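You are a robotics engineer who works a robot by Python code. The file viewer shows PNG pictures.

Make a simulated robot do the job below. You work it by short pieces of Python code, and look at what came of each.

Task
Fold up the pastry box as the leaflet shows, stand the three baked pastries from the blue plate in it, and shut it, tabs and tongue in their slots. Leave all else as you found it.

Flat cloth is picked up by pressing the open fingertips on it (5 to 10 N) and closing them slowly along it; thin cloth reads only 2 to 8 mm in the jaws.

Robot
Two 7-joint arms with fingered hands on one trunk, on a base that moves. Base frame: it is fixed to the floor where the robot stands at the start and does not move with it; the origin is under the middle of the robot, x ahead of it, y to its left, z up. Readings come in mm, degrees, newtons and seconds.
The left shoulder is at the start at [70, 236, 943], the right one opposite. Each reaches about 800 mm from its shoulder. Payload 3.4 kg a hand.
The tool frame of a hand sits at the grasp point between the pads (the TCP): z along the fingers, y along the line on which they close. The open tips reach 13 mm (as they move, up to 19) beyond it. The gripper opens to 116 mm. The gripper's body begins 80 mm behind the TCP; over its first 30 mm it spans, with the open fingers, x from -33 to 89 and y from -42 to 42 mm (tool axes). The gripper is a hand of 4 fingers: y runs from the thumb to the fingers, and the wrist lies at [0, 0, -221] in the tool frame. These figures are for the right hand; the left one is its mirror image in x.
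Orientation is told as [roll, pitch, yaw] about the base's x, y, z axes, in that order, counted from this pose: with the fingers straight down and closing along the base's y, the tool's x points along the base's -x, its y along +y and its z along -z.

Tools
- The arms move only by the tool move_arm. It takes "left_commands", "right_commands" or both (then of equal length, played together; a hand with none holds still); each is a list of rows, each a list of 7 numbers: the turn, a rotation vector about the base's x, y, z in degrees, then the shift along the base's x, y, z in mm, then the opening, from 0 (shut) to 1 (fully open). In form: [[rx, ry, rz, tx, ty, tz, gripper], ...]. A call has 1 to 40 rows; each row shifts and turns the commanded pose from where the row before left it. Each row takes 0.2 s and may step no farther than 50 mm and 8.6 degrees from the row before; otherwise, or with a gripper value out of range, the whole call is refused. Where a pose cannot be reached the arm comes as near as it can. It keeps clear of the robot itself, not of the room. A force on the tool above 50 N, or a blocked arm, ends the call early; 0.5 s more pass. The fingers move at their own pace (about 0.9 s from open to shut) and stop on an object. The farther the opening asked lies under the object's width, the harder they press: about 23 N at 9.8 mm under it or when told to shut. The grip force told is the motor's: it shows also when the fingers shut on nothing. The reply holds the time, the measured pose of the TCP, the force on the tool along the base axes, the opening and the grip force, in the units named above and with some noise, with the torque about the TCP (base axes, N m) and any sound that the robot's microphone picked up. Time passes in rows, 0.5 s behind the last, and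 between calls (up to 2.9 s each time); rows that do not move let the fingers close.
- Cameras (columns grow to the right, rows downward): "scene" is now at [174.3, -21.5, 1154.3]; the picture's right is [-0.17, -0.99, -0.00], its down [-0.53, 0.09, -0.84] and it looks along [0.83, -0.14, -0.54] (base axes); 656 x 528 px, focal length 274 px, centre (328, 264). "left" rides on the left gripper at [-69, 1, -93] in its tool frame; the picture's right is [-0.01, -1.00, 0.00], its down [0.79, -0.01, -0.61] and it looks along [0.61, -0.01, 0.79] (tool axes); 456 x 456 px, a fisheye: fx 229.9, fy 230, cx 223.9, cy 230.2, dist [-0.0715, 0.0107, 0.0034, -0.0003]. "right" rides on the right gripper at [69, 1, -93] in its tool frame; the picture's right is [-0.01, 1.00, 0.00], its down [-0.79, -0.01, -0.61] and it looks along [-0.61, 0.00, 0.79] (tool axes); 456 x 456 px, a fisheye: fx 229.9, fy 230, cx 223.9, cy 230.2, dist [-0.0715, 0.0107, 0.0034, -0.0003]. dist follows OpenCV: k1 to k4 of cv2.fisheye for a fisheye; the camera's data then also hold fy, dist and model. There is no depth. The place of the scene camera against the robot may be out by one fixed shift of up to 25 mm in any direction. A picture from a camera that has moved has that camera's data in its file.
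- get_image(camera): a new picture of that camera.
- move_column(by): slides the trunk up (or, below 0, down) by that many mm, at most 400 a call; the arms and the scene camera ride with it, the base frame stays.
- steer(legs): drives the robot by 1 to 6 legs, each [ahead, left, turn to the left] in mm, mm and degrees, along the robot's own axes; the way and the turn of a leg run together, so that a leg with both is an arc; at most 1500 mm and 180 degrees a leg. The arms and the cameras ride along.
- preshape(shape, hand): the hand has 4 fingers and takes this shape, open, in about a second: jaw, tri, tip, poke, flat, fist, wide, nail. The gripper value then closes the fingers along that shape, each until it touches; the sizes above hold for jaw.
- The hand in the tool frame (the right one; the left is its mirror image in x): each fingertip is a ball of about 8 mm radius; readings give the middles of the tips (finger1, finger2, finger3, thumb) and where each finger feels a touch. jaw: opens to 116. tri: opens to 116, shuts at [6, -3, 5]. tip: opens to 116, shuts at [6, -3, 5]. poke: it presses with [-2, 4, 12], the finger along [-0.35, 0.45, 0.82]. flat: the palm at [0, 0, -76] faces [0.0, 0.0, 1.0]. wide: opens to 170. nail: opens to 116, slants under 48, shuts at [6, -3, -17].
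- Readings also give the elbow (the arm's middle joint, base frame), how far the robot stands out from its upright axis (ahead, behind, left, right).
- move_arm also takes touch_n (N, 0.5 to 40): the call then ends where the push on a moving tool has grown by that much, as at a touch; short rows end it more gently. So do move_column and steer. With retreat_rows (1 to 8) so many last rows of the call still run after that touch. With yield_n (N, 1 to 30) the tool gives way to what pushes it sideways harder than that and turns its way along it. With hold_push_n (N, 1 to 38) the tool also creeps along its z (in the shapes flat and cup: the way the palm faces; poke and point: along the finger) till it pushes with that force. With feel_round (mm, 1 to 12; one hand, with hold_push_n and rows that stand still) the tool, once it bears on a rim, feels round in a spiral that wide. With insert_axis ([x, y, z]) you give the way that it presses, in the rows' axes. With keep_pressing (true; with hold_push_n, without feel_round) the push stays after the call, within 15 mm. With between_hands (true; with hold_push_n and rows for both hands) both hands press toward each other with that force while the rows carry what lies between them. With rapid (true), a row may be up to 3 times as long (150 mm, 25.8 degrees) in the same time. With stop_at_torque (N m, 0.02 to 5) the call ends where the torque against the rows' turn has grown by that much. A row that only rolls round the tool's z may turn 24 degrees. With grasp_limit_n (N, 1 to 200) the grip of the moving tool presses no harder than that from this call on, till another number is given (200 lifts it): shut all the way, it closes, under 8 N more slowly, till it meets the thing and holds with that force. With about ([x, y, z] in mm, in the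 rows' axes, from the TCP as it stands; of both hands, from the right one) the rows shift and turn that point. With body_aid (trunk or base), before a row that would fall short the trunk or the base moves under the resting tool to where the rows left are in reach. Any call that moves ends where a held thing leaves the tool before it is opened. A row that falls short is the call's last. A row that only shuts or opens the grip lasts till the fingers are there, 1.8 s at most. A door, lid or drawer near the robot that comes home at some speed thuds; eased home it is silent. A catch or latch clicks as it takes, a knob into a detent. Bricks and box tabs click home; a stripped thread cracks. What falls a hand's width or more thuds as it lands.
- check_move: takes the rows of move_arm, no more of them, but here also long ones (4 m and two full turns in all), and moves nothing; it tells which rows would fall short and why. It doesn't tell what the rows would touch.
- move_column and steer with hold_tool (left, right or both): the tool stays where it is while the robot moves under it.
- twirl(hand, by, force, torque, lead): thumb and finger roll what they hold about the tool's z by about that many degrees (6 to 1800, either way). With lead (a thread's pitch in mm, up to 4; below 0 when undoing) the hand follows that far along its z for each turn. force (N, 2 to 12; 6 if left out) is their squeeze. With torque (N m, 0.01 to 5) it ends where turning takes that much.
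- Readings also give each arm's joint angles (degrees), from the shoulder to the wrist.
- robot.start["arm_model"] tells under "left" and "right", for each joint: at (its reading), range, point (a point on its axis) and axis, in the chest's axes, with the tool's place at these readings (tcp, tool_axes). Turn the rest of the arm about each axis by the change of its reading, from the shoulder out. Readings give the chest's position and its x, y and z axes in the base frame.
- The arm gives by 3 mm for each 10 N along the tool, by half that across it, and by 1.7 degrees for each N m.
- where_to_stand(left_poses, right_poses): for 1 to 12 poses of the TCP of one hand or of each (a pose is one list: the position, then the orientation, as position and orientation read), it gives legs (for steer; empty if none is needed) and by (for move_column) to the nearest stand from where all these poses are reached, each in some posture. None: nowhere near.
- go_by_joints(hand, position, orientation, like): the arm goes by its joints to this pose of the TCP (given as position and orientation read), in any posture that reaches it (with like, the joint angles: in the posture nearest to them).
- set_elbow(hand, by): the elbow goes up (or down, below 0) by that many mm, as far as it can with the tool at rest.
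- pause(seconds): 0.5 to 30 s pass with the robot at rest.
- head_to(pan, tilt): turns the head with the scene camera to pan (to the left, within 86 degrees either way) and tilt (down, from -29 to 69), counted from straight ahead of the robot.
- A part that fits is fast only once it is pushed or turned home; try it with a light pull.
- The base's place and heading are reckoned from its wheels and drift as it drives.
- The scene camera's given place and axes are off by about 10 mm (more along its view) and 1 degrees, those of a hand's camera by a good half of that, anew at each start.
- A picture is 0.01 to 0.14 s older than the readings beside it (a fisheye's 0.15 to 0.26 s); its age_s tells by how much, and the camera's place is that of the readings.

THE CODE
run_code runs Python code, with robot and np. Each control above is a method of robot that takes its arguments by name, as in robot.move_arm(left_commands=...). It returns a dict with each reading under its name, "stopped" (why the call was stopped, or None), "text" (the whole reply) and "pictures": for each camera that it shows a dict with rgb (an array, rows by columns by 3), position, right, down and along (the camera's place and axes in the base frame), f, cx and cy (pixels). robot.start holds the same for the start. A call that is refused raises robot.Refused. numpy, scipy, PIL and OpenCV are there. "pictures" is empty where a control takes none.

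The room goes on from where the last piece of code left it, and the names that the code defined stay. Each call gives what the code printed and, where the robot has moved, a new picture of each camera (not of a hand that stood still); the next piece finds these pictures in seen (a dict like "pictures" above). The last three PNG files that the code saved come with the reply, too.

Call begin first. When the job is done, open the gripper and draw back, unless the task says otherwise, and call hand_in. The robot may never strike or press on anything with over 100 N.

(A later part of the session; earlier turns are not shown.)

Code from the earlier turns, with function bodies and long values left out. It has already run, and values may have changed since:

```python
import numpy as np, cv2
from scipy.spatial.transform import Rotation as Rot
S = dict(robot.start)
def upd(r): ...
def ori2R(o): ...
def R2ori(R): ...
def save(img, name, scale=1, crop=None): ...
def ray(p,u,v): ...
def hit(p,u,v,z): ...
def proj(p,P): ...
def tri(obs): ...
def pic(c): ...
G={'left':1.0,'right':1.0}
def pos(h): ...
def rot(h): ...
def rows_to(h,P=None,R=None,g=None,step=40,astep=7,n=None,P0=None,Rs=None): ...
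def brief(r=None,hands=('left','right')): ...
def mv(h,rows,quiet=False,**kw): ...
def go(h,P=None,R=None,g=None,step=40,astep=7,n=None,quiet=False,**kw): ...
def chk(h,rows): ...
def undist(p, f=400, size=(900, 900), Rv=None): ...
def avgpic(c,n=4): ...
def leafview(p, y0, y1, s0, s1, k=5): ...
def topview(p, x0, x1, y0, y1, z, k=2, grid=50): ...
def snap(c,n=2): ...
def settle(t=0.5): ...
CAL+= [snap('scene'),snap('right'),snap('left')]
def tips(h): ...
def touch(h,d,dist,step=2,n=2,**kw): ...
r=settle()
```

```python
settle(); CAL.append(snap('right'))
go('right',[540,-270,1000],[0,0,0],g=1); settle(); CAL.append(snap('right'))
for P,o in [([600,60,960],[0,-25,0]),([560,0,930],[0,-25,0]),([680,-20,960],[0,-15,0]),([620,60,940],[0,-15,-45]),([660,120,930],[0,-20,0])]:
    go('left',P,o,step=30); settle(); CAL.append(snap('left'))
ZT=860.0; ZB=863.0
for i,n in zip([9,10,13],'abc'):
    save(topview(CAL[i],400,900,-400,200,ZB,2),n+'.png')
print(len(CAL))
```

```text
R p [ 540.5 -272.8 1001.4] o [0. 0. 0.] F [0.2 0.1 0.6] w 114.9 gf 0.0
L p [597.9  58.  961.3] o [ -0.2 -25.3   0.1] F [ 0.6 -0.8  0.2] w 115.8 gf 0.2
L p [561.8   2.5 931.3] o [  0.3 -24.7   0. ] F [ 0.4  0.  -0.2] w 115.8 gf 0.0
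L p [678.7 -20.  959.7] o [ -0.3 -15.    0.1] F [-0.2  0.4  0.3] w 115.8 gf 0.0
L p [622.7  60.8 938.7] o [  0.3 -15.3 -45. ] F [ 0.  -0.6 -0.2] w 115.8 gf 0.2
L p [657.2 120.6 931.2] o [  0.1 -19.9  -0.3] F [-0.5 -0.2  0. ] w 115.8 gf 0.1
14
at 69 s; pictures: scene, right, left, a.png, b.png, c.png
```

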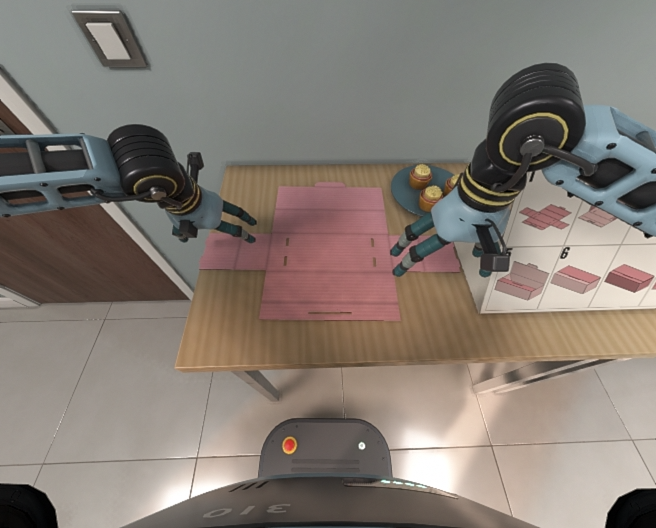

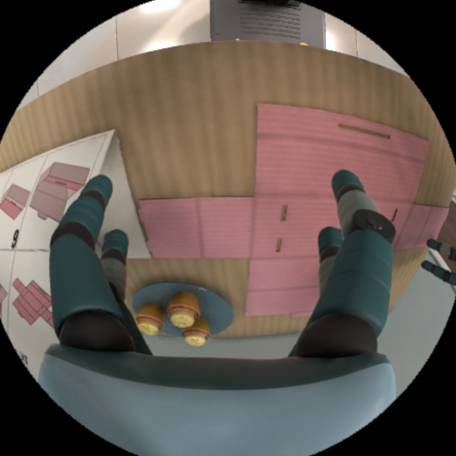

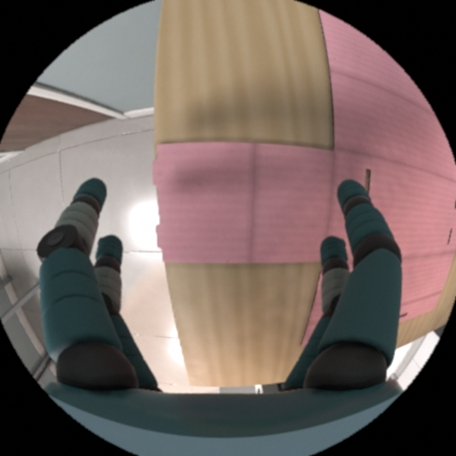

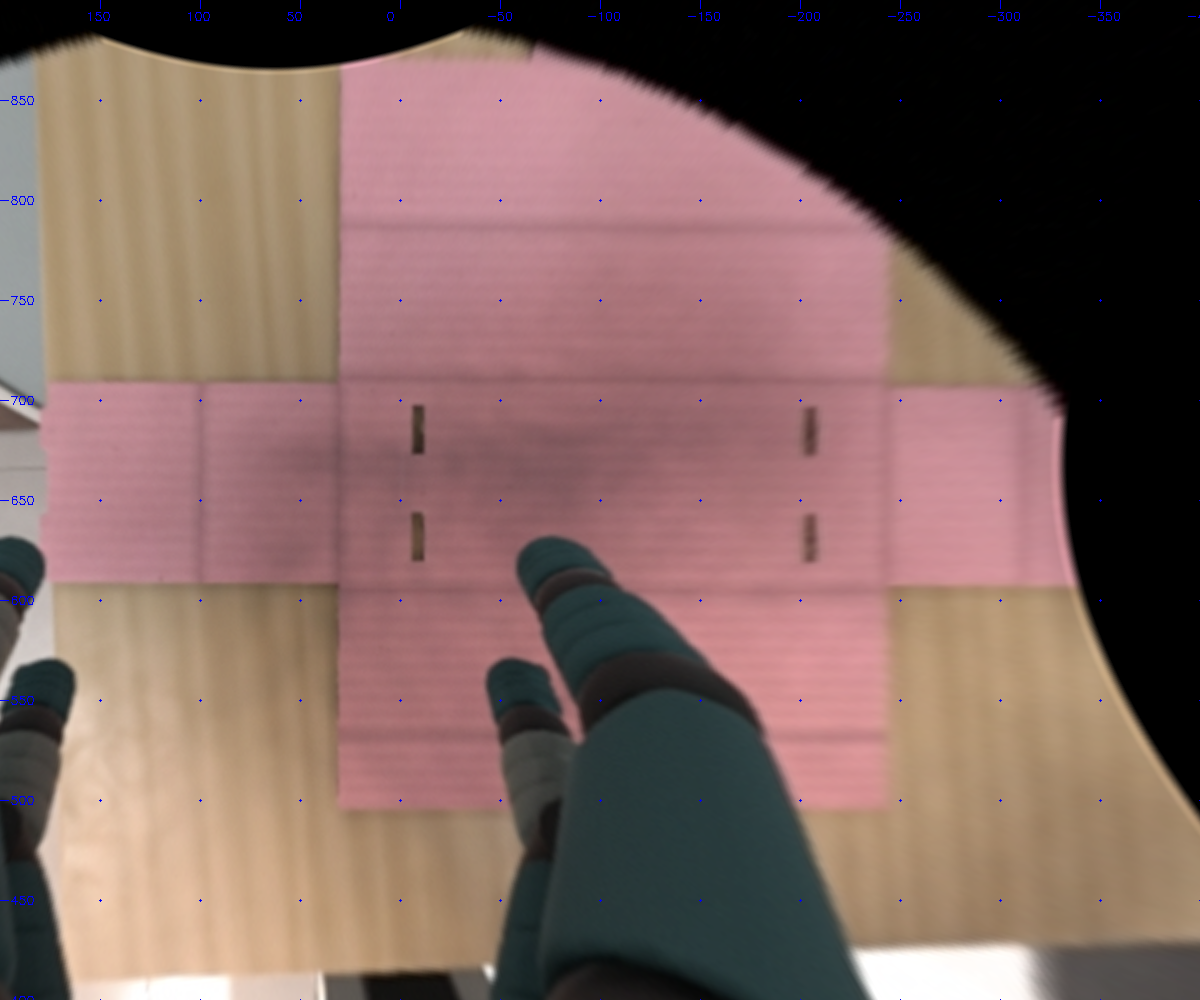

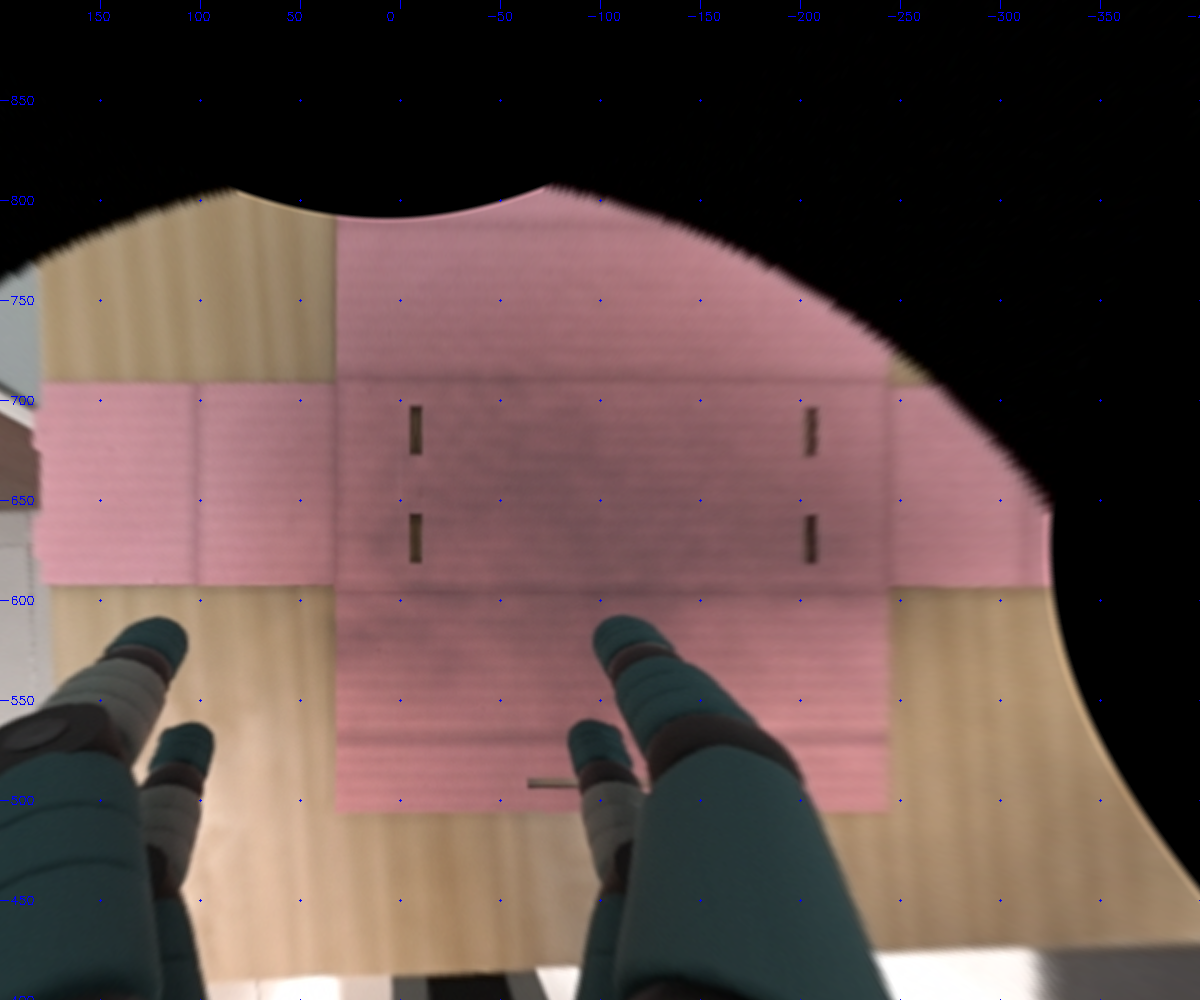

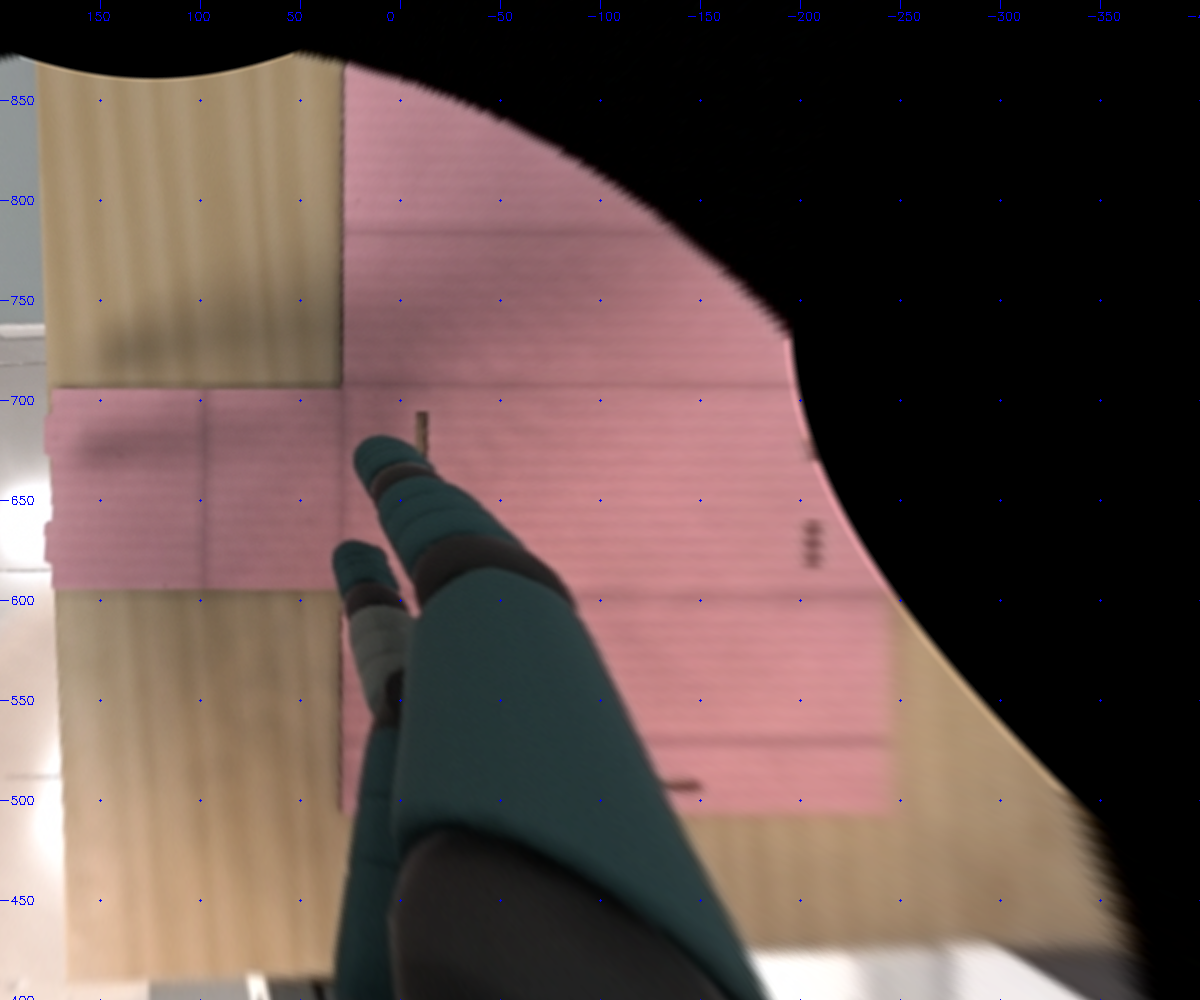

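```python
from scipy.optimize import least_squares
from scipy.ndimage import map_coordinates
CC={'left':np.zeros(6),'right':np.zeros(6),'scene':np.zeros(6)}
def fix(p,c=None,cam=None):
    if p.get('fixed'): return p
    cam=cam or p['cam']; c=CC[cam] if c is None else c
    q=dict(p); M=np.stack([p['right'],p['down'],p['along']],1)
    M2=M@Rot.from_rotvec(c[3:],degrees=True).as_matrix()
    q['position']=np.array(p['position'])+M@c[:3]; q['right'],q['down'],q['along']=M2.T; q['fixed']=True; q['cam']=cam
    return q
names=['cx','cy','yaw','hl','F','B','wf','sv','su','ls']
m0=np.array([654,-107,0,137,163,212,50,99,27,149.])
def B2W(m,u,v,z=ZB):
    a=np.radians(m[2]); u=np.asarray(u,float); v=np.asarray(v,float)
    return np.stack([m[0]+u*np.cos(a)-v*np.sin(a), m[1]+u*np.sin(a)+v*np.cos(a), np.full_like(u+v,z)],-1)
def W2B(m,P):
    a=np.radians(m[2]); d=P[...,:2]-m[:2]
    return d[...,0]*np.cos(a)+d[...,1]*np.sin(a), -d[...,0]*np.sin(a)+d[...,1]*np.cos(a)
def segs(m):
    hl,F,B,wf=m[3:7]; out=[]
    for s in (1,-1):
        for u in np.r_[np.arange(-F+10,-60,12),np.arange(65,B-8,12)]: out.append((u,s*hl,0,s,3))
        for v in np.arange(hl+10,hl+130,12):
            out.append((wf,s*v,1,0,6)); out.append((-wf,s*v,-1,0,6))
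        for v in np.arange(50,hl-8,12): out.append((B,s*v,1,0,5))
    for v in np.arange(-hl+10,hl-8,12): out.append((-F,v,-1,0,4))
    return out
def samp(p,P):
    uv=proj(p,P); return np.stack([map_coordinates(p['rgb'][...,k].astype(float),[uv[...,1],uv[...,0]],order=1) for k in range(3)],-1),uv
def pinkness(c): return (c[...,2]-c[...,1])/(c[...,0]+10)
def collect(m):
    obs=[]
    for i,p0 in enumerate(CAL):
        p=fix(p0); W=16 if p0['cam']=='scene' else 9
        for (u,v,du,dv,k) in segs(m):
            t=np.arange(-W,W+.1,0.25); P=B2W(m,u+t*du,v+t*dv)
            # only edges whose side face is not seen
            n=B2W(m,u+du,v+dv)-B2W(m,u,v); side=(p['position']-B2W(m,u,v))@n>0
            c,uv=samp(p,P)
            if (c[:,0]<c[:,1]+8).any() or c[:,0].min()<50: continue
            s=pinkness(c); a=s[:8].mean(); b=s[-8:].mean()
            if a<-0.06 or b>-0.13: continue
            j=np.where(s<(a+b)/2)[0][0]
            if j<1: continue
            f=(s[j-1]-(a+b)/2)/(s[j-1]-s[j]); obs.append((i,'e',uv[j-1]+f*(uv[j]-uv[j-1]),(du,dv,k),side))
        for su,sv in [(1,1),(1,-1),(-1,1),(-1,-1),(0,0)]:
            u0,v0=(su*m[8],sv*m[7]) if su else (-m[9],0)
            hu,hv=(20,W+3) if su else (W+1,52)
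            if not su and p0['cam']=='scene': hu=10
            a,b=np.meshgrid(np.arange(-hu,hu,.5),np.arange(-hv,hv,.5))
            c,uv=samp(p,B2W(m,u0+a,v0+b))
            if (c[...,0]<c[...,1]+3).any() or c[...,0].min()<25: continue
            r_=c[...,0]+c[...,2]; w=np.clip(np.median(r_)*0.88-r_,0,np.median(r_)*0.15)
            if w.sum()<1: continue
            obs.append((i,'p',proj(p,B2W(m,u0+(a*w).sum()/w.sum(),v0+(b*w).sum()/w.sum())),(su,sv),False))
    return obs
def resid(x,obs):
    m=x[:10]; cs={'left':x[10:16],'right':x[16:22],'scene':x[22:28]}
    ps=[fix(p,cs[p['cam']]) for p in CAL]; R=[]
    for (i,t,uv,d,side),dc in zip(obs,DC):
        p=ps[i]; dd=dc[0]*p['right']+dc[1]*p['down']+dc[2]*p['along']; z=ZB-(2 if side else 0)
        P=p['position']+dd*(z-p['position'][2])/dd[2]; u,v=W2B(m,P)
        w=min(1,200/np.linalg.norm(P-p['position']))*(0.5 if side else 1)
        if t=='e': R.append(w*(u*d[0]+v*d[1]-m[d[2]]))
        else:
            u0,v0=(d[0]*m[8],d[1]*m[7]) if d[0] else (-m[9],0); R+= [2*w*(u-u0),2*w*(v-v0)]
    pri=np.r_[x[10:13]/6,x[13:16]/.7,x[16:19]/6,x[19:22]/.7,x[22:25]/15,x[25:28]/1]*2
    return np.r_[R,pri]
m=m0.copy()
for it in range(3):
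    obs=collect(m); I3=dict(right=np.array([1.,0,0]),down=np.array([0,1.,0]),along=np.array([0,0,1.]))
    DC=[ray({**CAL[i],**I3},*uv) for i,t,uv,d,s in obs]
    x0=np.r_[m,CC['left'],CC['right'],CC['scene']]
    sol=least_squares(resid,x0,args=(obs,),loss='soft_l1',f_scale=0.7,max_nfev=15)
    m=sol.x[:10]; CC={'left':sol.x[10:16],'right':sol.x[16:22],'scene':sol.x[22:28]}
    print(len(obs),np.median(abs(sol.fun)),dict(zip(names,m.round(1))))
    print({k:list(v.round(2)) for k,v in CC.items()})
M0=m.copy()
```

```text
889 0.2797185654954146 {'cx': np.float64(654.8), 'cy': np.float64(-105.5), 'yaw': np.float64(-0.2), 'hl': np.float64(134.0), 'F': np.float64(158.3), 'B': np.float64(206.8), 'wf': np.float64(48.7), 'sv': np.float64(95.3), 'su': np.float64(26.1), 'ls': np.float64(144.4)}
{'left': [np.float64(2.47), np.float64(-1.05), np.float64(6.14), np.float64(-0.2), np.float64(0.14), np.float64(0.02)], 'right': [np.float64(2.44), np.float64(4.86), np.float64(1.19), np.float64(0.19), np.float64(-0.62), np.float64(0.31)], 'scene': [np.float64(0.55), np.float64(-3.1), np.float64(2.02), np.float64(0.94), np.float64(-0.03), np.float64(-0.48)]}
1037 0.21800257119946115 {'cx': np.float64(654.9), 'cy': np.float64(-105.3), 'yaw': np.float64(-0.2), 'hl': np.float64(133.8), 'F': np.float64(158.0), 'B': np.float64(206.2), 'wf': np.float64(48.6), 'sv': np.float64(95.3), 'su': np.float64(26.0), 'ls': np.float64(143.9)}
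{'left': [np.float64(2.36), np.float64(-1.27), np.float64(6.44), np.float64(-0.23), np.float64(0.14), np.float64(0.04)], 'right': [np.float64(2.75), np.float64(5.1), np.float64(1.28), np.float64(0.18), np.float64(-0.67), np.float64(0.36)], 'scene': [np.float64(-0.92), np.float64(-8.05), np.float64(4.16), np.float64(0.71), np.float64(0.07), np.float64(-0.75)]}
995 0.21939141266504314 {'cx': np.float64(654.9), 'cy': np.float64(-105.3), 'yaw': np.float64(-0.2), 'hl': np.float64(133.9), 'F': np.float64(158.1), 'B': np.float64(206.2), 'wf': np.float64(48.6), 'sv': np.float64(95.3), 'su': np.float64(26.0), 'ls': np.float64(144.0)}
{'left': [np.float64(2.34), np.float64(-1.29), np.float64(6.44), np.float64(-0.23), np.float64(0.15), np.float64(0.05)], 'right': [np.float64(2.71), np.float64(5.06), np.float64(1.25), np.float64(0.17), np.float64(-0.66), np.float64(0.36)], 'scene': [np.float64(-0.96), np.float64(-8.36), np.float64(4.46), np.float64(0.69), np.float64(0.07), np.float64(-0.75)]}
at 69 s; pictures: none, as the robot has not moved
```

```python
def bview(p,m,u0,u1,v0,v1,k=4,z=ZB):
    a,b=np.meshgrid(np.arange(v1,v0,-1/k),np.arange(u1,u0,-1/k))
    uv=proj(fix(p),B2W(m,b,a,z)).astype(np.float32)
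    return cv2.remap(p['rgb'],uv[...,0],uv[...,1],cv2.INTER_CUBIC)
from scipy.signal import find_peaks
from scipy.ndimage import gaussian_filter1d as gf
def prof(i,axis,lo,hi,c0,c1):
    t=np.arange(lo,hi,0.25); s=np.arange(c0,c1,1.)
    T,Sx=np.meshgrid(t,s); P=B2W(M0,T,Sx) if axis=='u' else B2W(M0,Sx,T)
    c,_=samp(fix(CAL[i]),P); c=c.mean(0); L=c.sum(1); d=gf(L,30)-gf(L,5)
    pk,_=find_peaks(d,height=5); pn=pinkness(c); e=np.where(np.diff((pn>-0.11).astype(int)))[0]
    print(i,axis,'dark',t[pk],'edges',t[e])
prof(3,'u',-175,100,-20,20); prof(4,'u',-175,60,0,30); prof(5,'u',-110,250,-20,20); prof(9,'u',-110,200,-20,20); prof(11,'u',-110,250,-20,20); prof(7,'u',-175,-60,-20,20)
prof(13,'v',110,290,20,32); prof(13,'v',110,290,-5,5);prof(9,'v',70,290,20,32); prof(5,'v',-290,290,20,32); prof(8,'v',-290,-60,20,32); prof(3,'v',-220,-60,20,32); prof(4,'v',70,120,20,32); prof(3,'u',-60,60,-96,-94); prof(4,'u',-60,60,94,96); prof(7,'v',-60,60,-145,-143)
save(bview(CAL[13],M0,-70,70,80,300,5),'a.png'); save(bview(CAL[5],M0,150,250,-80,80,6),'b.png'); save(bview(CAL[7],M0,-170,-100,-80,80,6),'c.png')
```

```text
3 u dark [-144.8 -122.8  -74.2  -65.8  -52.8  -25.2   -8.    50.8] edges [-159.]
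4 u dark [-159.5 -143.  -121.5  -51.5   13.8   20.5   51.2] edges [-157.8 -144.8 -141.5]
5 u dark [-51.5  21.   50.8 102.5 124.2 205.  227.2] edges [225.5]
9 u dark [-98.2 -85.  -58.8   6.2  22.2  52.2 125.2] edges []
11 u dark [-51.8 -33.   28.2  51.2  71.8 124.5 205.5 239.5] edges [226.5 239.2]
7 u dark [-159.5 -143.8 -122.2  -95.   -87.5  -81.8] edges [-158.  -145.5 -141.8]
13 v dark [120.  135.5 201.2 246.2 256.8 276. ] edges []
13 v dark [117.5 135.5 164.2 201.8 272.5] edges []
9 v dark [ 95.8 134.2 201.  284.2] edges [94.5 96.8]
5 v dark [-275.  -199.  -132.2  -95.5   96.   133.5  200. ] edges [-96.5 -93.   93.   96.8]
8 v dark [-279.8 -202.  -134.8  -96.5] edges [-99.5 -95.2]
3 v dark [-209.  -193.5 -133.   -95. ] edges [-97.2 -93. ]
4 v dark [95.2] edges [92.5 96.5]
3 u dark [-52.8 -35.5 -17.   16.5  35.2  50.5] edges [-37.5 -15.8  14.8  35.8]
4 u dark [-51.8 -34.8 -16.5  17.5  36.   52. ] edges [-37.  -15.2  15.5  35.8]
7 v dark [-39.8 -15.2   2.   24.8  38.8] edges [-41.5  39. ]
at 69 s; pictures: a.png, b.png, c.png
```

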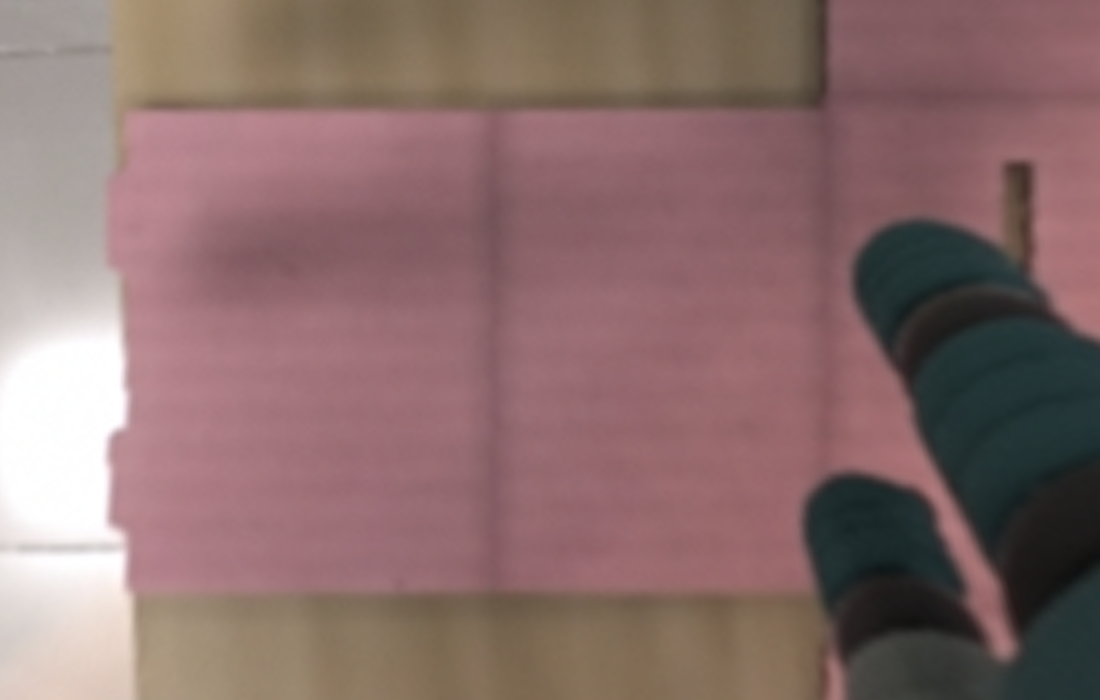

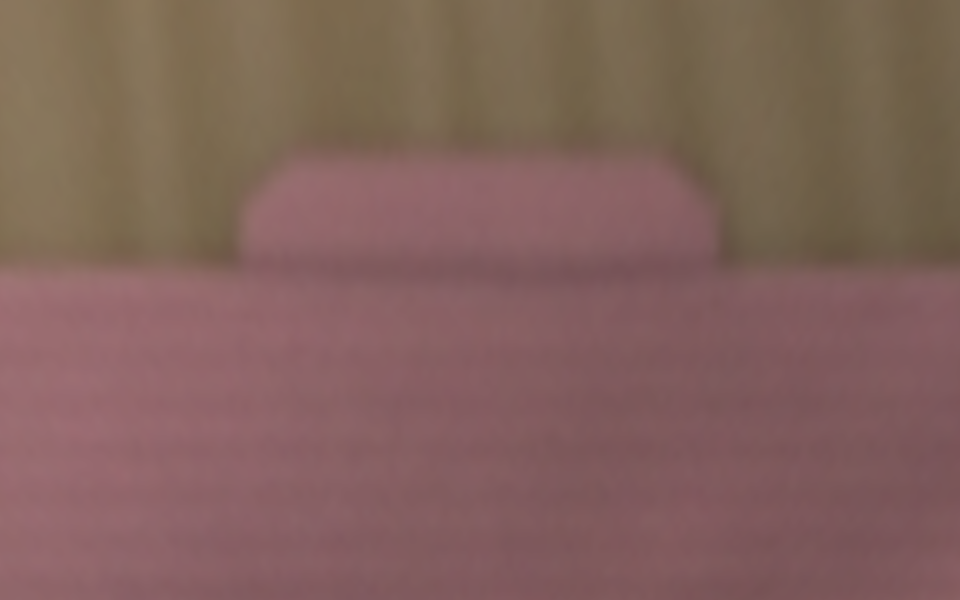

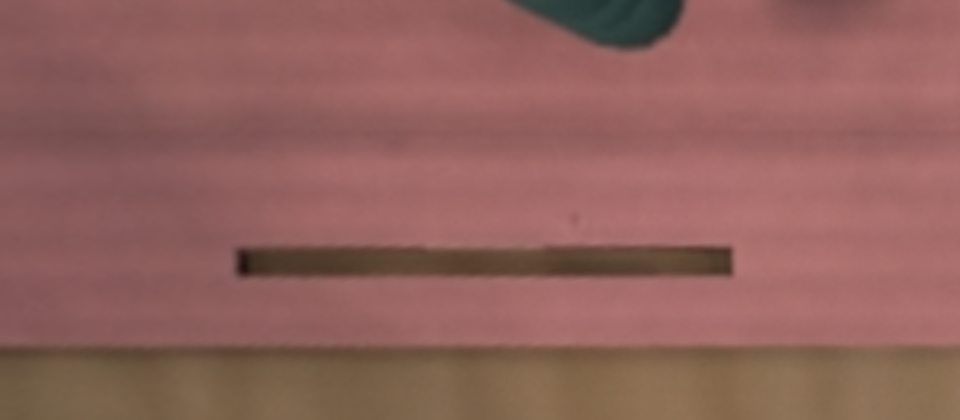

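```python
go('left',[600,260,1000],[0,0,0])
go('right',[655,-105,930],[0,0,0],g=0.7,step=30); settle()
go('right',[655,-105,884]); settle()
r=touch('right',[0,0,-1],14,step=1.5,n=2)
r=mv('right',[[0,0,0,0,0,0,G['right']]]*5,hold_push_n=5)
r=mv('right',[[0,0,0,-3,4,0,G['right']]]*8,hold_push_n=5)
p=snap('scene'); save(topview(fix(p),380,950,-480,300,ZB,1.5),'a.png')
```

```text
L p [600.9 258.2 999.9] o [-0.5 -0.1  0.3] F [ 0.  -0.5 -0.2] w 115.8 gf 0.0
R p [ 652.9 -101.5  929.6] o [-0.2  0.2 -0.2] F [-0.3 -0.1 -0.4] w 81.7 gf 0.1
R p [ 656.  -106.5  885.8] o [-0.1  0.1 -0.2] F [-0.4 -0.7  0. ] w 81.7 gf 0.0
R p [ 655.8 -106.1  875.5] o [-0.1  0.1 -0.2] F [ 1.6 -0.8 -0.3] w 82.1 gf 0.1
  STOPPED: stopped in row 9 (right hand): the force on the tool changed by as much as was asked; the commanded pose now lies on the row's line, as far along as the tool got
  | stopped in row 9 (right hand): the force on the tool changed by as much as was asked; the commanded pose now lies on the row's line, as far along as the tool got
R p [ 656.  -106.2  874.6] o [-0.1  0.  -0.2] F [-0.2 -0.2  4.8] w 81.7 gf 0.0
  | left_mean force: [0.04, 0.1, 0.12]
  | right_mean force: [-0.19, -0.01, 4.87]
  | right_touch: [-, [-18.3, 52.9, 12.5], [-18.6, -54.2, 13.5], [19.2, -53.4, 12.7]]
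R p [633.3 -75.6 876.8] o [-0.1 -0.1 -0.2] F [ 1.8 -1.   5.1] w 81.8 gf 0.0
  | right_touch: [-, [-17.8, 54.9, 12.8], -, [19.8, -53.2, 12.4]]
at 81 s; pictures: scene, right, left, a.png
```

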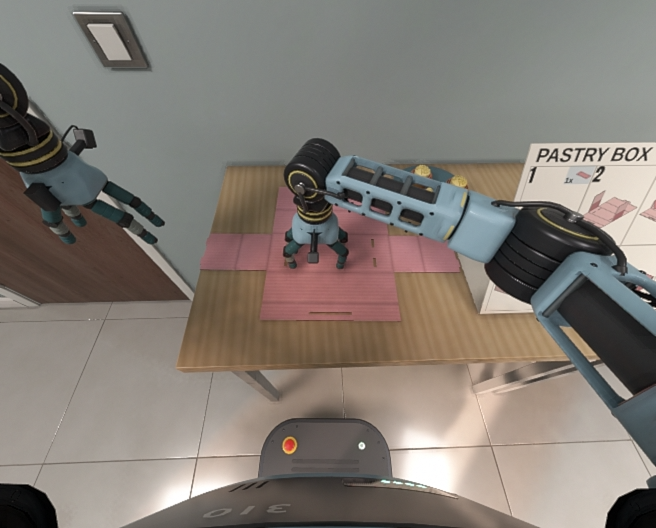

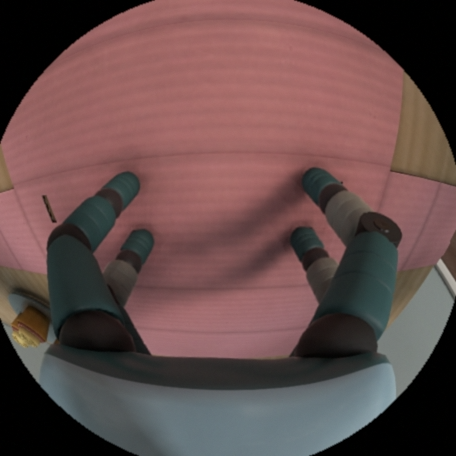

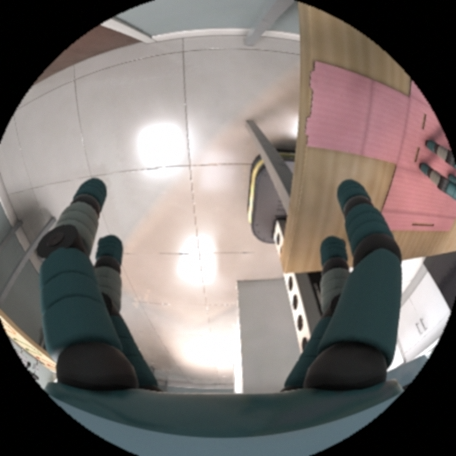

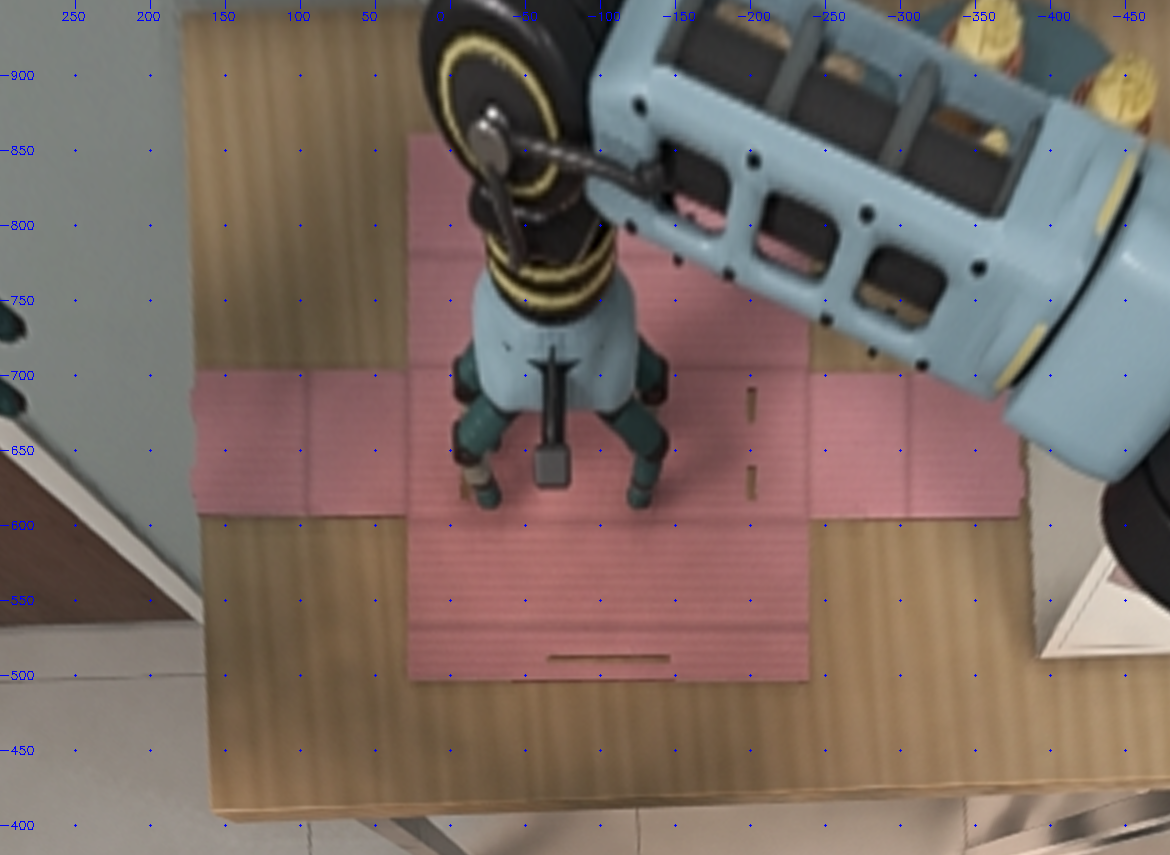

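```python
go('right',pos('right')+[0,0,45]); settle()
print(S['right_joint angles'],S['right_elbow'])
ps=fix(snap('scene'))
print('leaflet TL',tri([(ps,531,144),(fix(CAL[1]),23,378)]), 'BL',hit(ps,478,314,860))
AM=robot.start['arm_model']
def fk(h,q):
    A=AM[h]; T=np.eye(4); pts=[]
    for i in range(7):
        a=np.array(A['axis'][i],float); a/=np.linalg.norm(a); p=np.array(A['point'][i],float)
        pts.append((T@np.r_[p,1])[:3])
        Rm=Rot.from_rotvec(a*np.radians(q[i]-A['at'][i])).as_matrix(); Ti=np.eye(4); Ti[:3,:3]=Rm; Ti[:3,3]=p-Rm@p; T=T@Ti
    C=np.array(S['chest axes']).T; c=np.array(S['chest position'])
    tcp=(T@np.r_[A['tcp'],1])[:3]; Rt=T[:3,:3]@np.array(A['tool_axes']).T
    return c+C@tcp, C@Rt, np.array(pts)@C.T+c
print(fk('right',S['right_joint angles']),pos('right'))
Rp=Rot.from_euler('x',-12,degrees=True).as_matrix()@ori2R([0,0,90]); print(R2ori(Rp))
r=chk('right',rows_to('right',[655,-240,900],Rp,g=1))
Rp2=Rot.from_euler('x',-12,degrees=True).as_matrix()@ori2R([0,0,-90])
r=chk('right',rows_to('right',[655,-240,900],Rp2,g=1))
```

```text
R p [630.4 -74.6 918.2] o [-0.1  0.  -0.2] F [ 0.5  0.1 -0.3] w 80.2 gf 0.1
[73.2, 7.5, -77.6, 78.2, -108.5, 96.0, 157.8] [487.0, -342.8, 1119.2]
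leaflet TL (array([ 652.9, -382.4, 1126.5]), [array([1.1, 1. ]), array([1.8, 1.8])]) BL [ 512.2 -391.8  860. ]
(array([629.9, -73.6, 920.5]), array([[-1.,  0.,  0.],
       [ 0.,  1., -0.],
       [-0., -0., -1.]]), array([[ 224.6, -266.7, 1192.6],
       [ 224.3, -333.6, 1192.8],
       [ 302.1, -344.8, 1169.3],
       [ 489.1, -343.1, 1119.2],
       [ 551.4, -263.3, 1120.3],
       [ 629.6,  -73.5, 1141.9],
       [ 629.7,  -73.5, 1086.9]])) [630.5 -74.6 918.3]
[ 0. 12. 90.]
every row is in reach
right fingertips at the last pose, as now bent (base frame): [[608.0, -259.0, 900.0], [607.0, -222.0, 892.0], [705.0, -222.0, 892.0], [704.0, -258.0, 900.0]]
right hand would fall short: row 5, 6, 7, 8, 9, 10, 11, 12, 13 (row 5: joint 6, 7 at its end (1 is at the shoulder); short by 6.0 mm and 4.0 degrees; another posture of the arm reaches the last pose; with body_aid the robot looks for a place from which the rows are in reach)
right fingertips at the last pose, as now bent (base frame): [[704.0, -222.0, 892.0], [705.0, -259.0, 900.0], [607.0, -259.0, 900.0], [608.0, -223.0, 893.0]]
at 82 s; pictures: scene, right
```

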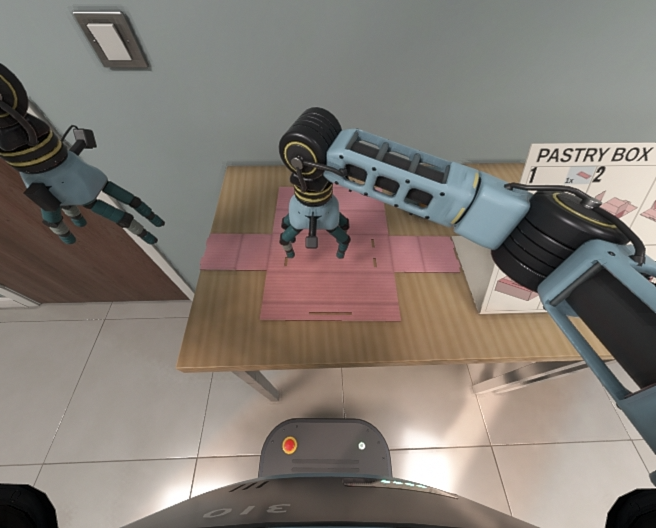

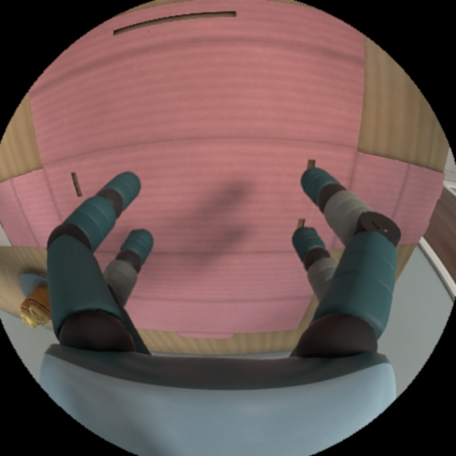

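```python
LFP=np.array([[512,-390,860],[653,-382,1127]],float)
_a,_b=np.meshgrid(np.linspace(0,1,30),np.linspace(0,1,44))
LFS=(LFP[0]+_a[...,None]*(LFP[1]-LFP[0])+_b[...,None]*np.array([22,-432,0])).reshape(-1,3)
def clear(h='right'):
    tcp,Rt,J=fk(h,S[h+'_joint angles']); out=[]
    for a,b in [(J[1],J[3]),(J[3],J[5]),(J[5],tcp)]:
        L=a+np.linspace(0,1,30)[:,None]*(b-a); out.append(np.linalg.norm(L[:,None]-LFS[None],axis=-1).min())
    print(h,'axis dist to leaflet (upper, fore, hand)',np.round(out),'elbow',S[h+'_elbow'],'q',S[h+'_joint angles'])
r=upd(robot.set_elbow(hand='right',by=120)); brief(r,['right']); clear()
go('right',[645,-170,915],[0,6,45],g=1,step=25); clear()
go('right',[655,-272,900],Rp,g=1,step=25); settle(); clear(); print(tips('right'))
```

```text
R p [630.5 -74.3 918.3] o [-0.1  0.  -0.2] F [ 0.3 -0.3  0.3] w 80.3 gf 0.0
right axis dist to leaflet (upper, fore, hand) [200. 190. 309.] elbow [494.0, -331.8, 1235.1] q [102.3, 4.3, -114.7, 78.3, -72.2, 69.8, 158.0]
R p [ 646.  -170.3  914.3] o [ 0.1  6.1 45.2] F [-0.2  0.8  1. ] w 115.8 gf 0.1
right axis dist to leaflet (upper, fore, hand) [196. 146. 225.] elbow [487.7, -389.9, 1230.9] q [100.6, 16.8, -114.9, 81.4, -74.4, 76.1, 104.0]
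R p [ 656.4 -270.1  901. ] o [ 0.1 11.8 89.9] F [ 0.  -0.1 -0.4] w 115.8 gf 0.1
right axis dist to leaflet (upper, fore, hand) [209. 106. 149.] elbow [473.5, -445.8, 1233.9] q [101.7, 27.8, -119.2, 89.1, -85.3, 76.9, 58.2]
[[ 590.3 -289.2  899.5]
 [ 590.8 -251.7  892.8]
 [ 722.5 -253.3  892.4]
 [ 722.5 -288.4  900.1]]
at 88 s; pictures: scene, right
```

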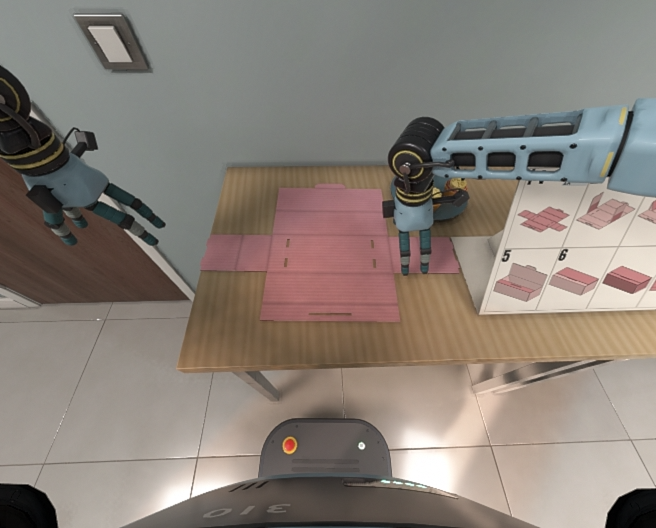

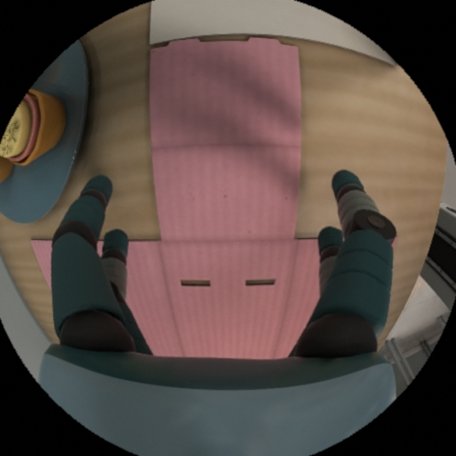

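```python
go('right',pos('right')+[-1,-2,-16]); settle()
r=touch('right',[0,0,-1],14,step=1.0,n=2); r=settle(); brief(r,['right']); print(tips('right'))
r=mv('right',[[0,0,0,0,3,0,1]]*13,touch_n=8); print(tips('right'))
```

```text
R p [ 656.1 -272.1  885. ] o [ 0.2 12.  89.7] F [-0.2  0.1 -0.2] w 115.8 gf 0.0
R p [ 655.5 -274.4  874.9] o [ 0.1 11.9 89.7] F [-0.2 -0.4  1.4] w 115.8 gf 0.0
  STOPPED: stopped in row 13 (right hand): the force on the tool changed by as much as was asked; the commanded pose now lies on the row's line, as far along as the tool got
  | right_touch: [-, [-20.4, 66.0, 12.1], [-20.7, -65.2, 12.3], -]
  | stopped in row 13 (right hand): the force on the tool changed by as much as was asked; the commanded pose now lies on the row's line, as far along as the tool got
R p [ 655.5 -274.6  874.8] o [ 0.1 12.  89.7] F [-0.2  0.1 -0.1] w 115.5 gf 0.1
  | left_mean force: [0.0, 0.41, 0.18]
  | right_mean force: [-0.2, -0.36, 0.64]
  | right_touch: [-, [-19.7, 65.6, 11.7], -, -]
[[ 589.3 -293.7  873.2]
 [ 589.8 -256.2  866.5]
 [ 721.3 -258.   867.1]
 [ 721.5 -292.9  873.8]]
R p [ 653.9 -235.   874.6] o [ 0.1 12.  89.7] F [ 0.4 -1.7  2.1] w 115.6 gf 0.0
  | right_touch: [-, [-20.6, 66.5, 10.7], [-20.9, -66.7, 9.8], -]
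[[ 587.7 -254.1  873. ]
 [ 588.2 -216.6  866.3]
 [ 720.3 -217.9  865.6]
 [ 719.9 -253.3  873.6]]
at 96 s; pictures: scene, right
```

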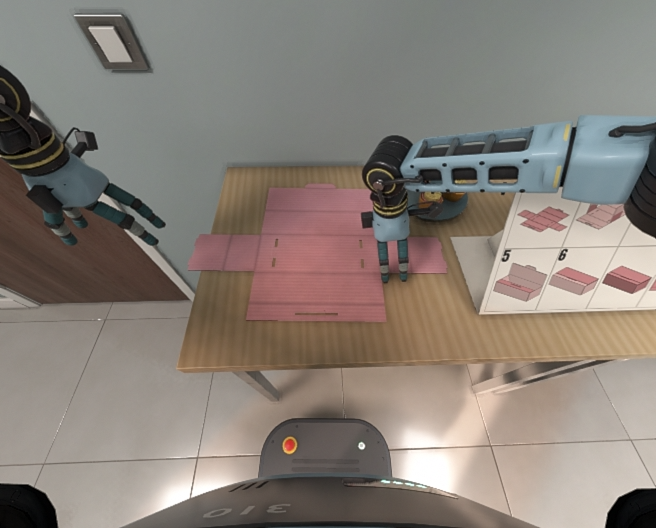

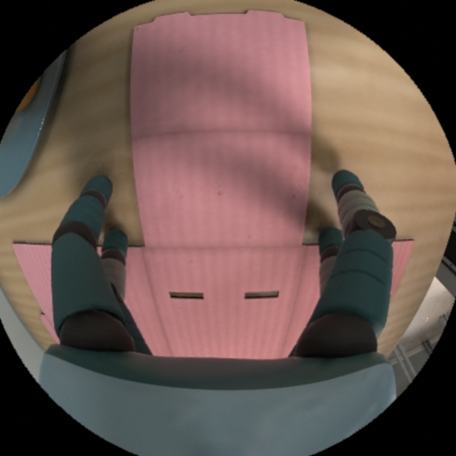

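```python
r=mv('right',[[0,0,0,0,3.8,0,1]]*10,touch_n=8); print(tips('right'))
mv('right',[[0,0,0,0,-3,2,1],[0,0,0,0,0,20,1],[0,0,0,0,0,20,1]]); 
go('right',[650,-130,925],[0,0,60],step=25); settle()
def fitpose(pics,m,parts=None,W=None,iters=3,verbose=True):
    global CAL
    keep=CAL; CAL=pics; m=m.copy()
    try:
        for it in range(iters):
            obs=collect(m)
            if parts is not None: obs=[o for o in obs if parts(o,m,fix(pics[o[0]]))]
            ps=[fix(p) for p in pics]; Ps=[hit(ps[i],*uv,ZB-(2 if side else 0)) for i,t,uv,d,side in obs]
            def f(x):
                mm=np.r_[x,m[3:]]; R=[]
                for (i,t,uv,d,side),P in zip(obs,Ps):
                    u,v=W2B(mm,P); w=min(1,200/np.linalg.norm(P-ps[i]['position']))*(0.5 if side else 1)
                    if t=='e': R.append(w*(u*d[0]+v*d[1]-mm[d[2]]))
                    else:
                        u0,v0=(d[0]*mm[8],d[1]*mm[7]) if d[0] else (-mm[9],0); R+=[2*w*(u-u0),2*w*(v-v0)]
                return np.array(R)
            s=least_squares(f,m[:3],loss='soft_l1',f_scale=0.7); m[:3]=s.x
        if verbose: print('pose',m[:3],'n',len(obs),'med',np.median(abs(s.fun)).round(2))
    finally: CAL=keep
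    return m
M=M0.copy(); M[1]+=67
PP=[snap('right'),snap('left'),snap('scene')]
M=fitpose(PP,M)
save(topview(fix(PP[1]),400,900,-200,300,ZB,2),'a.png')
```

```text
R p [ 652.8 -196.3  876.8] o [ 0.1 12.  89.7] F [ 0.1 -0.7  0.8] w 115.9 gf 0.1
  | right_touch: [-, [-22.6, 66.5, 11.6], [-23.0, -65.3, 9.8], -]
[[ 586.6 -215.4  875.2]
 [ 587.1 -177.9  868.5]
 [ 719.2 -179.2  867.8]
 [ 718.8 -214.6  875.8]]
R p [ 654.2 -200.3  917.3] o [ 0.1 12.  89.7] F [0.3 0.5 0. ] w 115.9 gf 0.1
R p [ 650.5 -127.8  923.5] o [-0.3  0.  60.3] F [-1.2  0.1  0.1] w 115.9 gf 0.0
pose [656.1 -39.4  -0.4] n 200 med 0.19
at 102 s; pictures: scene, right, a.png
```

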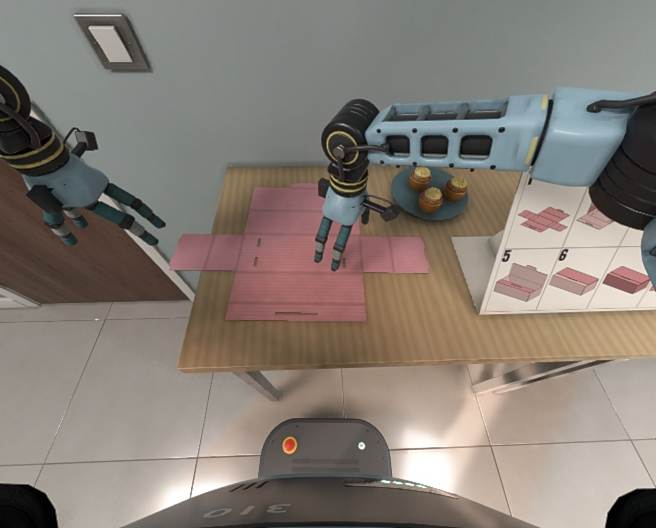

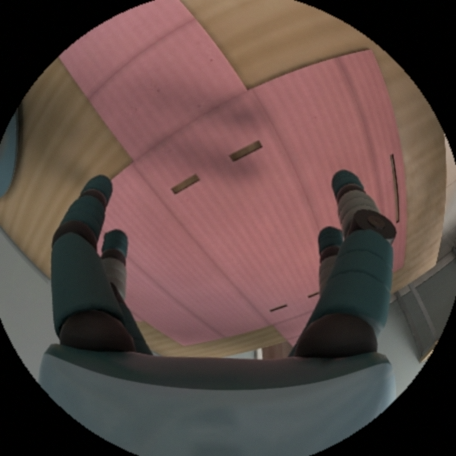

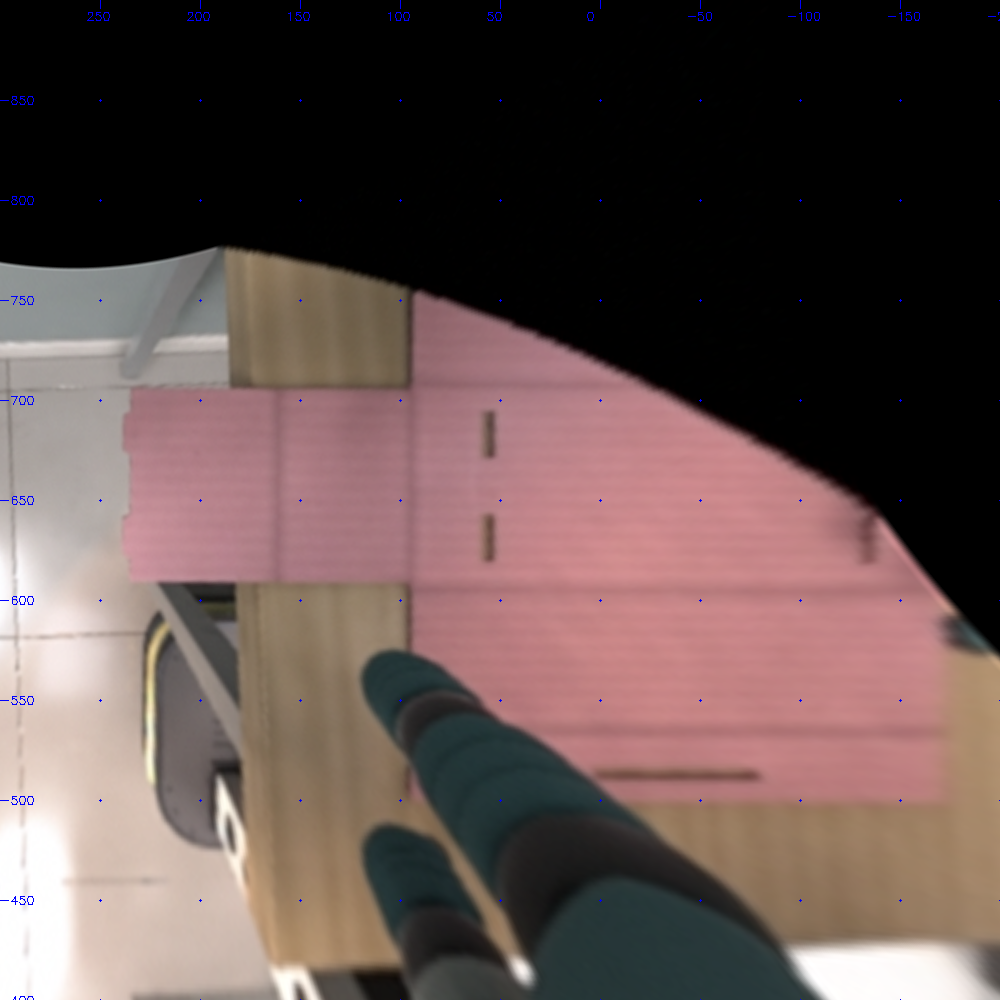

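```python
go('right',[656,-100,900],[25,0,0],g=0.0,step=25); settle(); clear()
go('right',[656,-100,884]); 
r=touch('right',[0,0,-1],16,step=1.0,n=2); print(tips('right'))
r=mv('right',[[0,0,0,0,0,0,0]]*5,hold_push_n=7,keep_pressing=True); print(tips('right'))
rows=rows_to('left',[658,275,890],[-65,0,0],g=0.3,step=25)
r=chk('left',rows)
```

```text
R p [ 656.2 -100.9  901. ] o [25.4 -0.2  0. ] F [-0.3  0.4  0.3] w 54.9 gf 0.1
right axis dist to leaflet (upper, fore, hand) [185. 111. 188.] elbow [478.4, -431.4, 1193.1] q [90.9, 25.6, -108.0, 85.7, -71.9, 51.3, 141.6]
R p [656.  -99.8 883.1] o [25.4 -0.2  0. ] F [ 0.  -0.6  0.1] w 0.0 gf 0.1
R p [ 655.8 -100.4  877.3] o [25.4 -0.2  0. ] F [ 0.6 -0.7 -0.2] w 0.0 gf 23.1
  STOPPED: stopped in row 9 (right hand): the force on the tool changed by as much as was asked; the commanded pose now lies on the row's line, as far along as the tool got
  | stopped in row 9 (right hand): the force on the tool changed by as much as was asked; the commanded pose now lies on the row's line, as far along as the tool got
[[ 637.1  -91.9  876.7]
 [ 674.5  -95.4  875. ]
 [ 674.9 -103.3  872.3]
 [ 638.5 -100.7  873.8]]
R p [655.5 -99.6 875.4] o [25.3 -0.4 -0.1] F [-0.7 -2.3  6.6] w 0.0 gf 23.1
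  | left_mean force: [-0.03, -0.03, 0.0]
  | right_mean force: [-0.8, -1.79, 5.02]
  | right_still pressing with: 7
[[ 636.8  -91.   874.8]
 [ 674.1  -93.9  873. ]
 [ 674.6 -102.6  870.5]
 [ 638.2  -99.9  871.8]]
left hand would fall short: row 10 (row 10: the arm is stretched; short by 6.0 mm and 3.0 degrees; the last pose is in reach with the trunk moved by -50.0 mm; with body_aid the robot looks for a place from which the rows are in reach)
left fingertips at the last pose, as now bent (base frame): [[678.0, 298.0, 829.0], [640.0, 298.0, 829.0], [640.0, 242.0, 948.0], [678.0, 242.0, 948.0]]
at 110 s; pictures: scene, right
```

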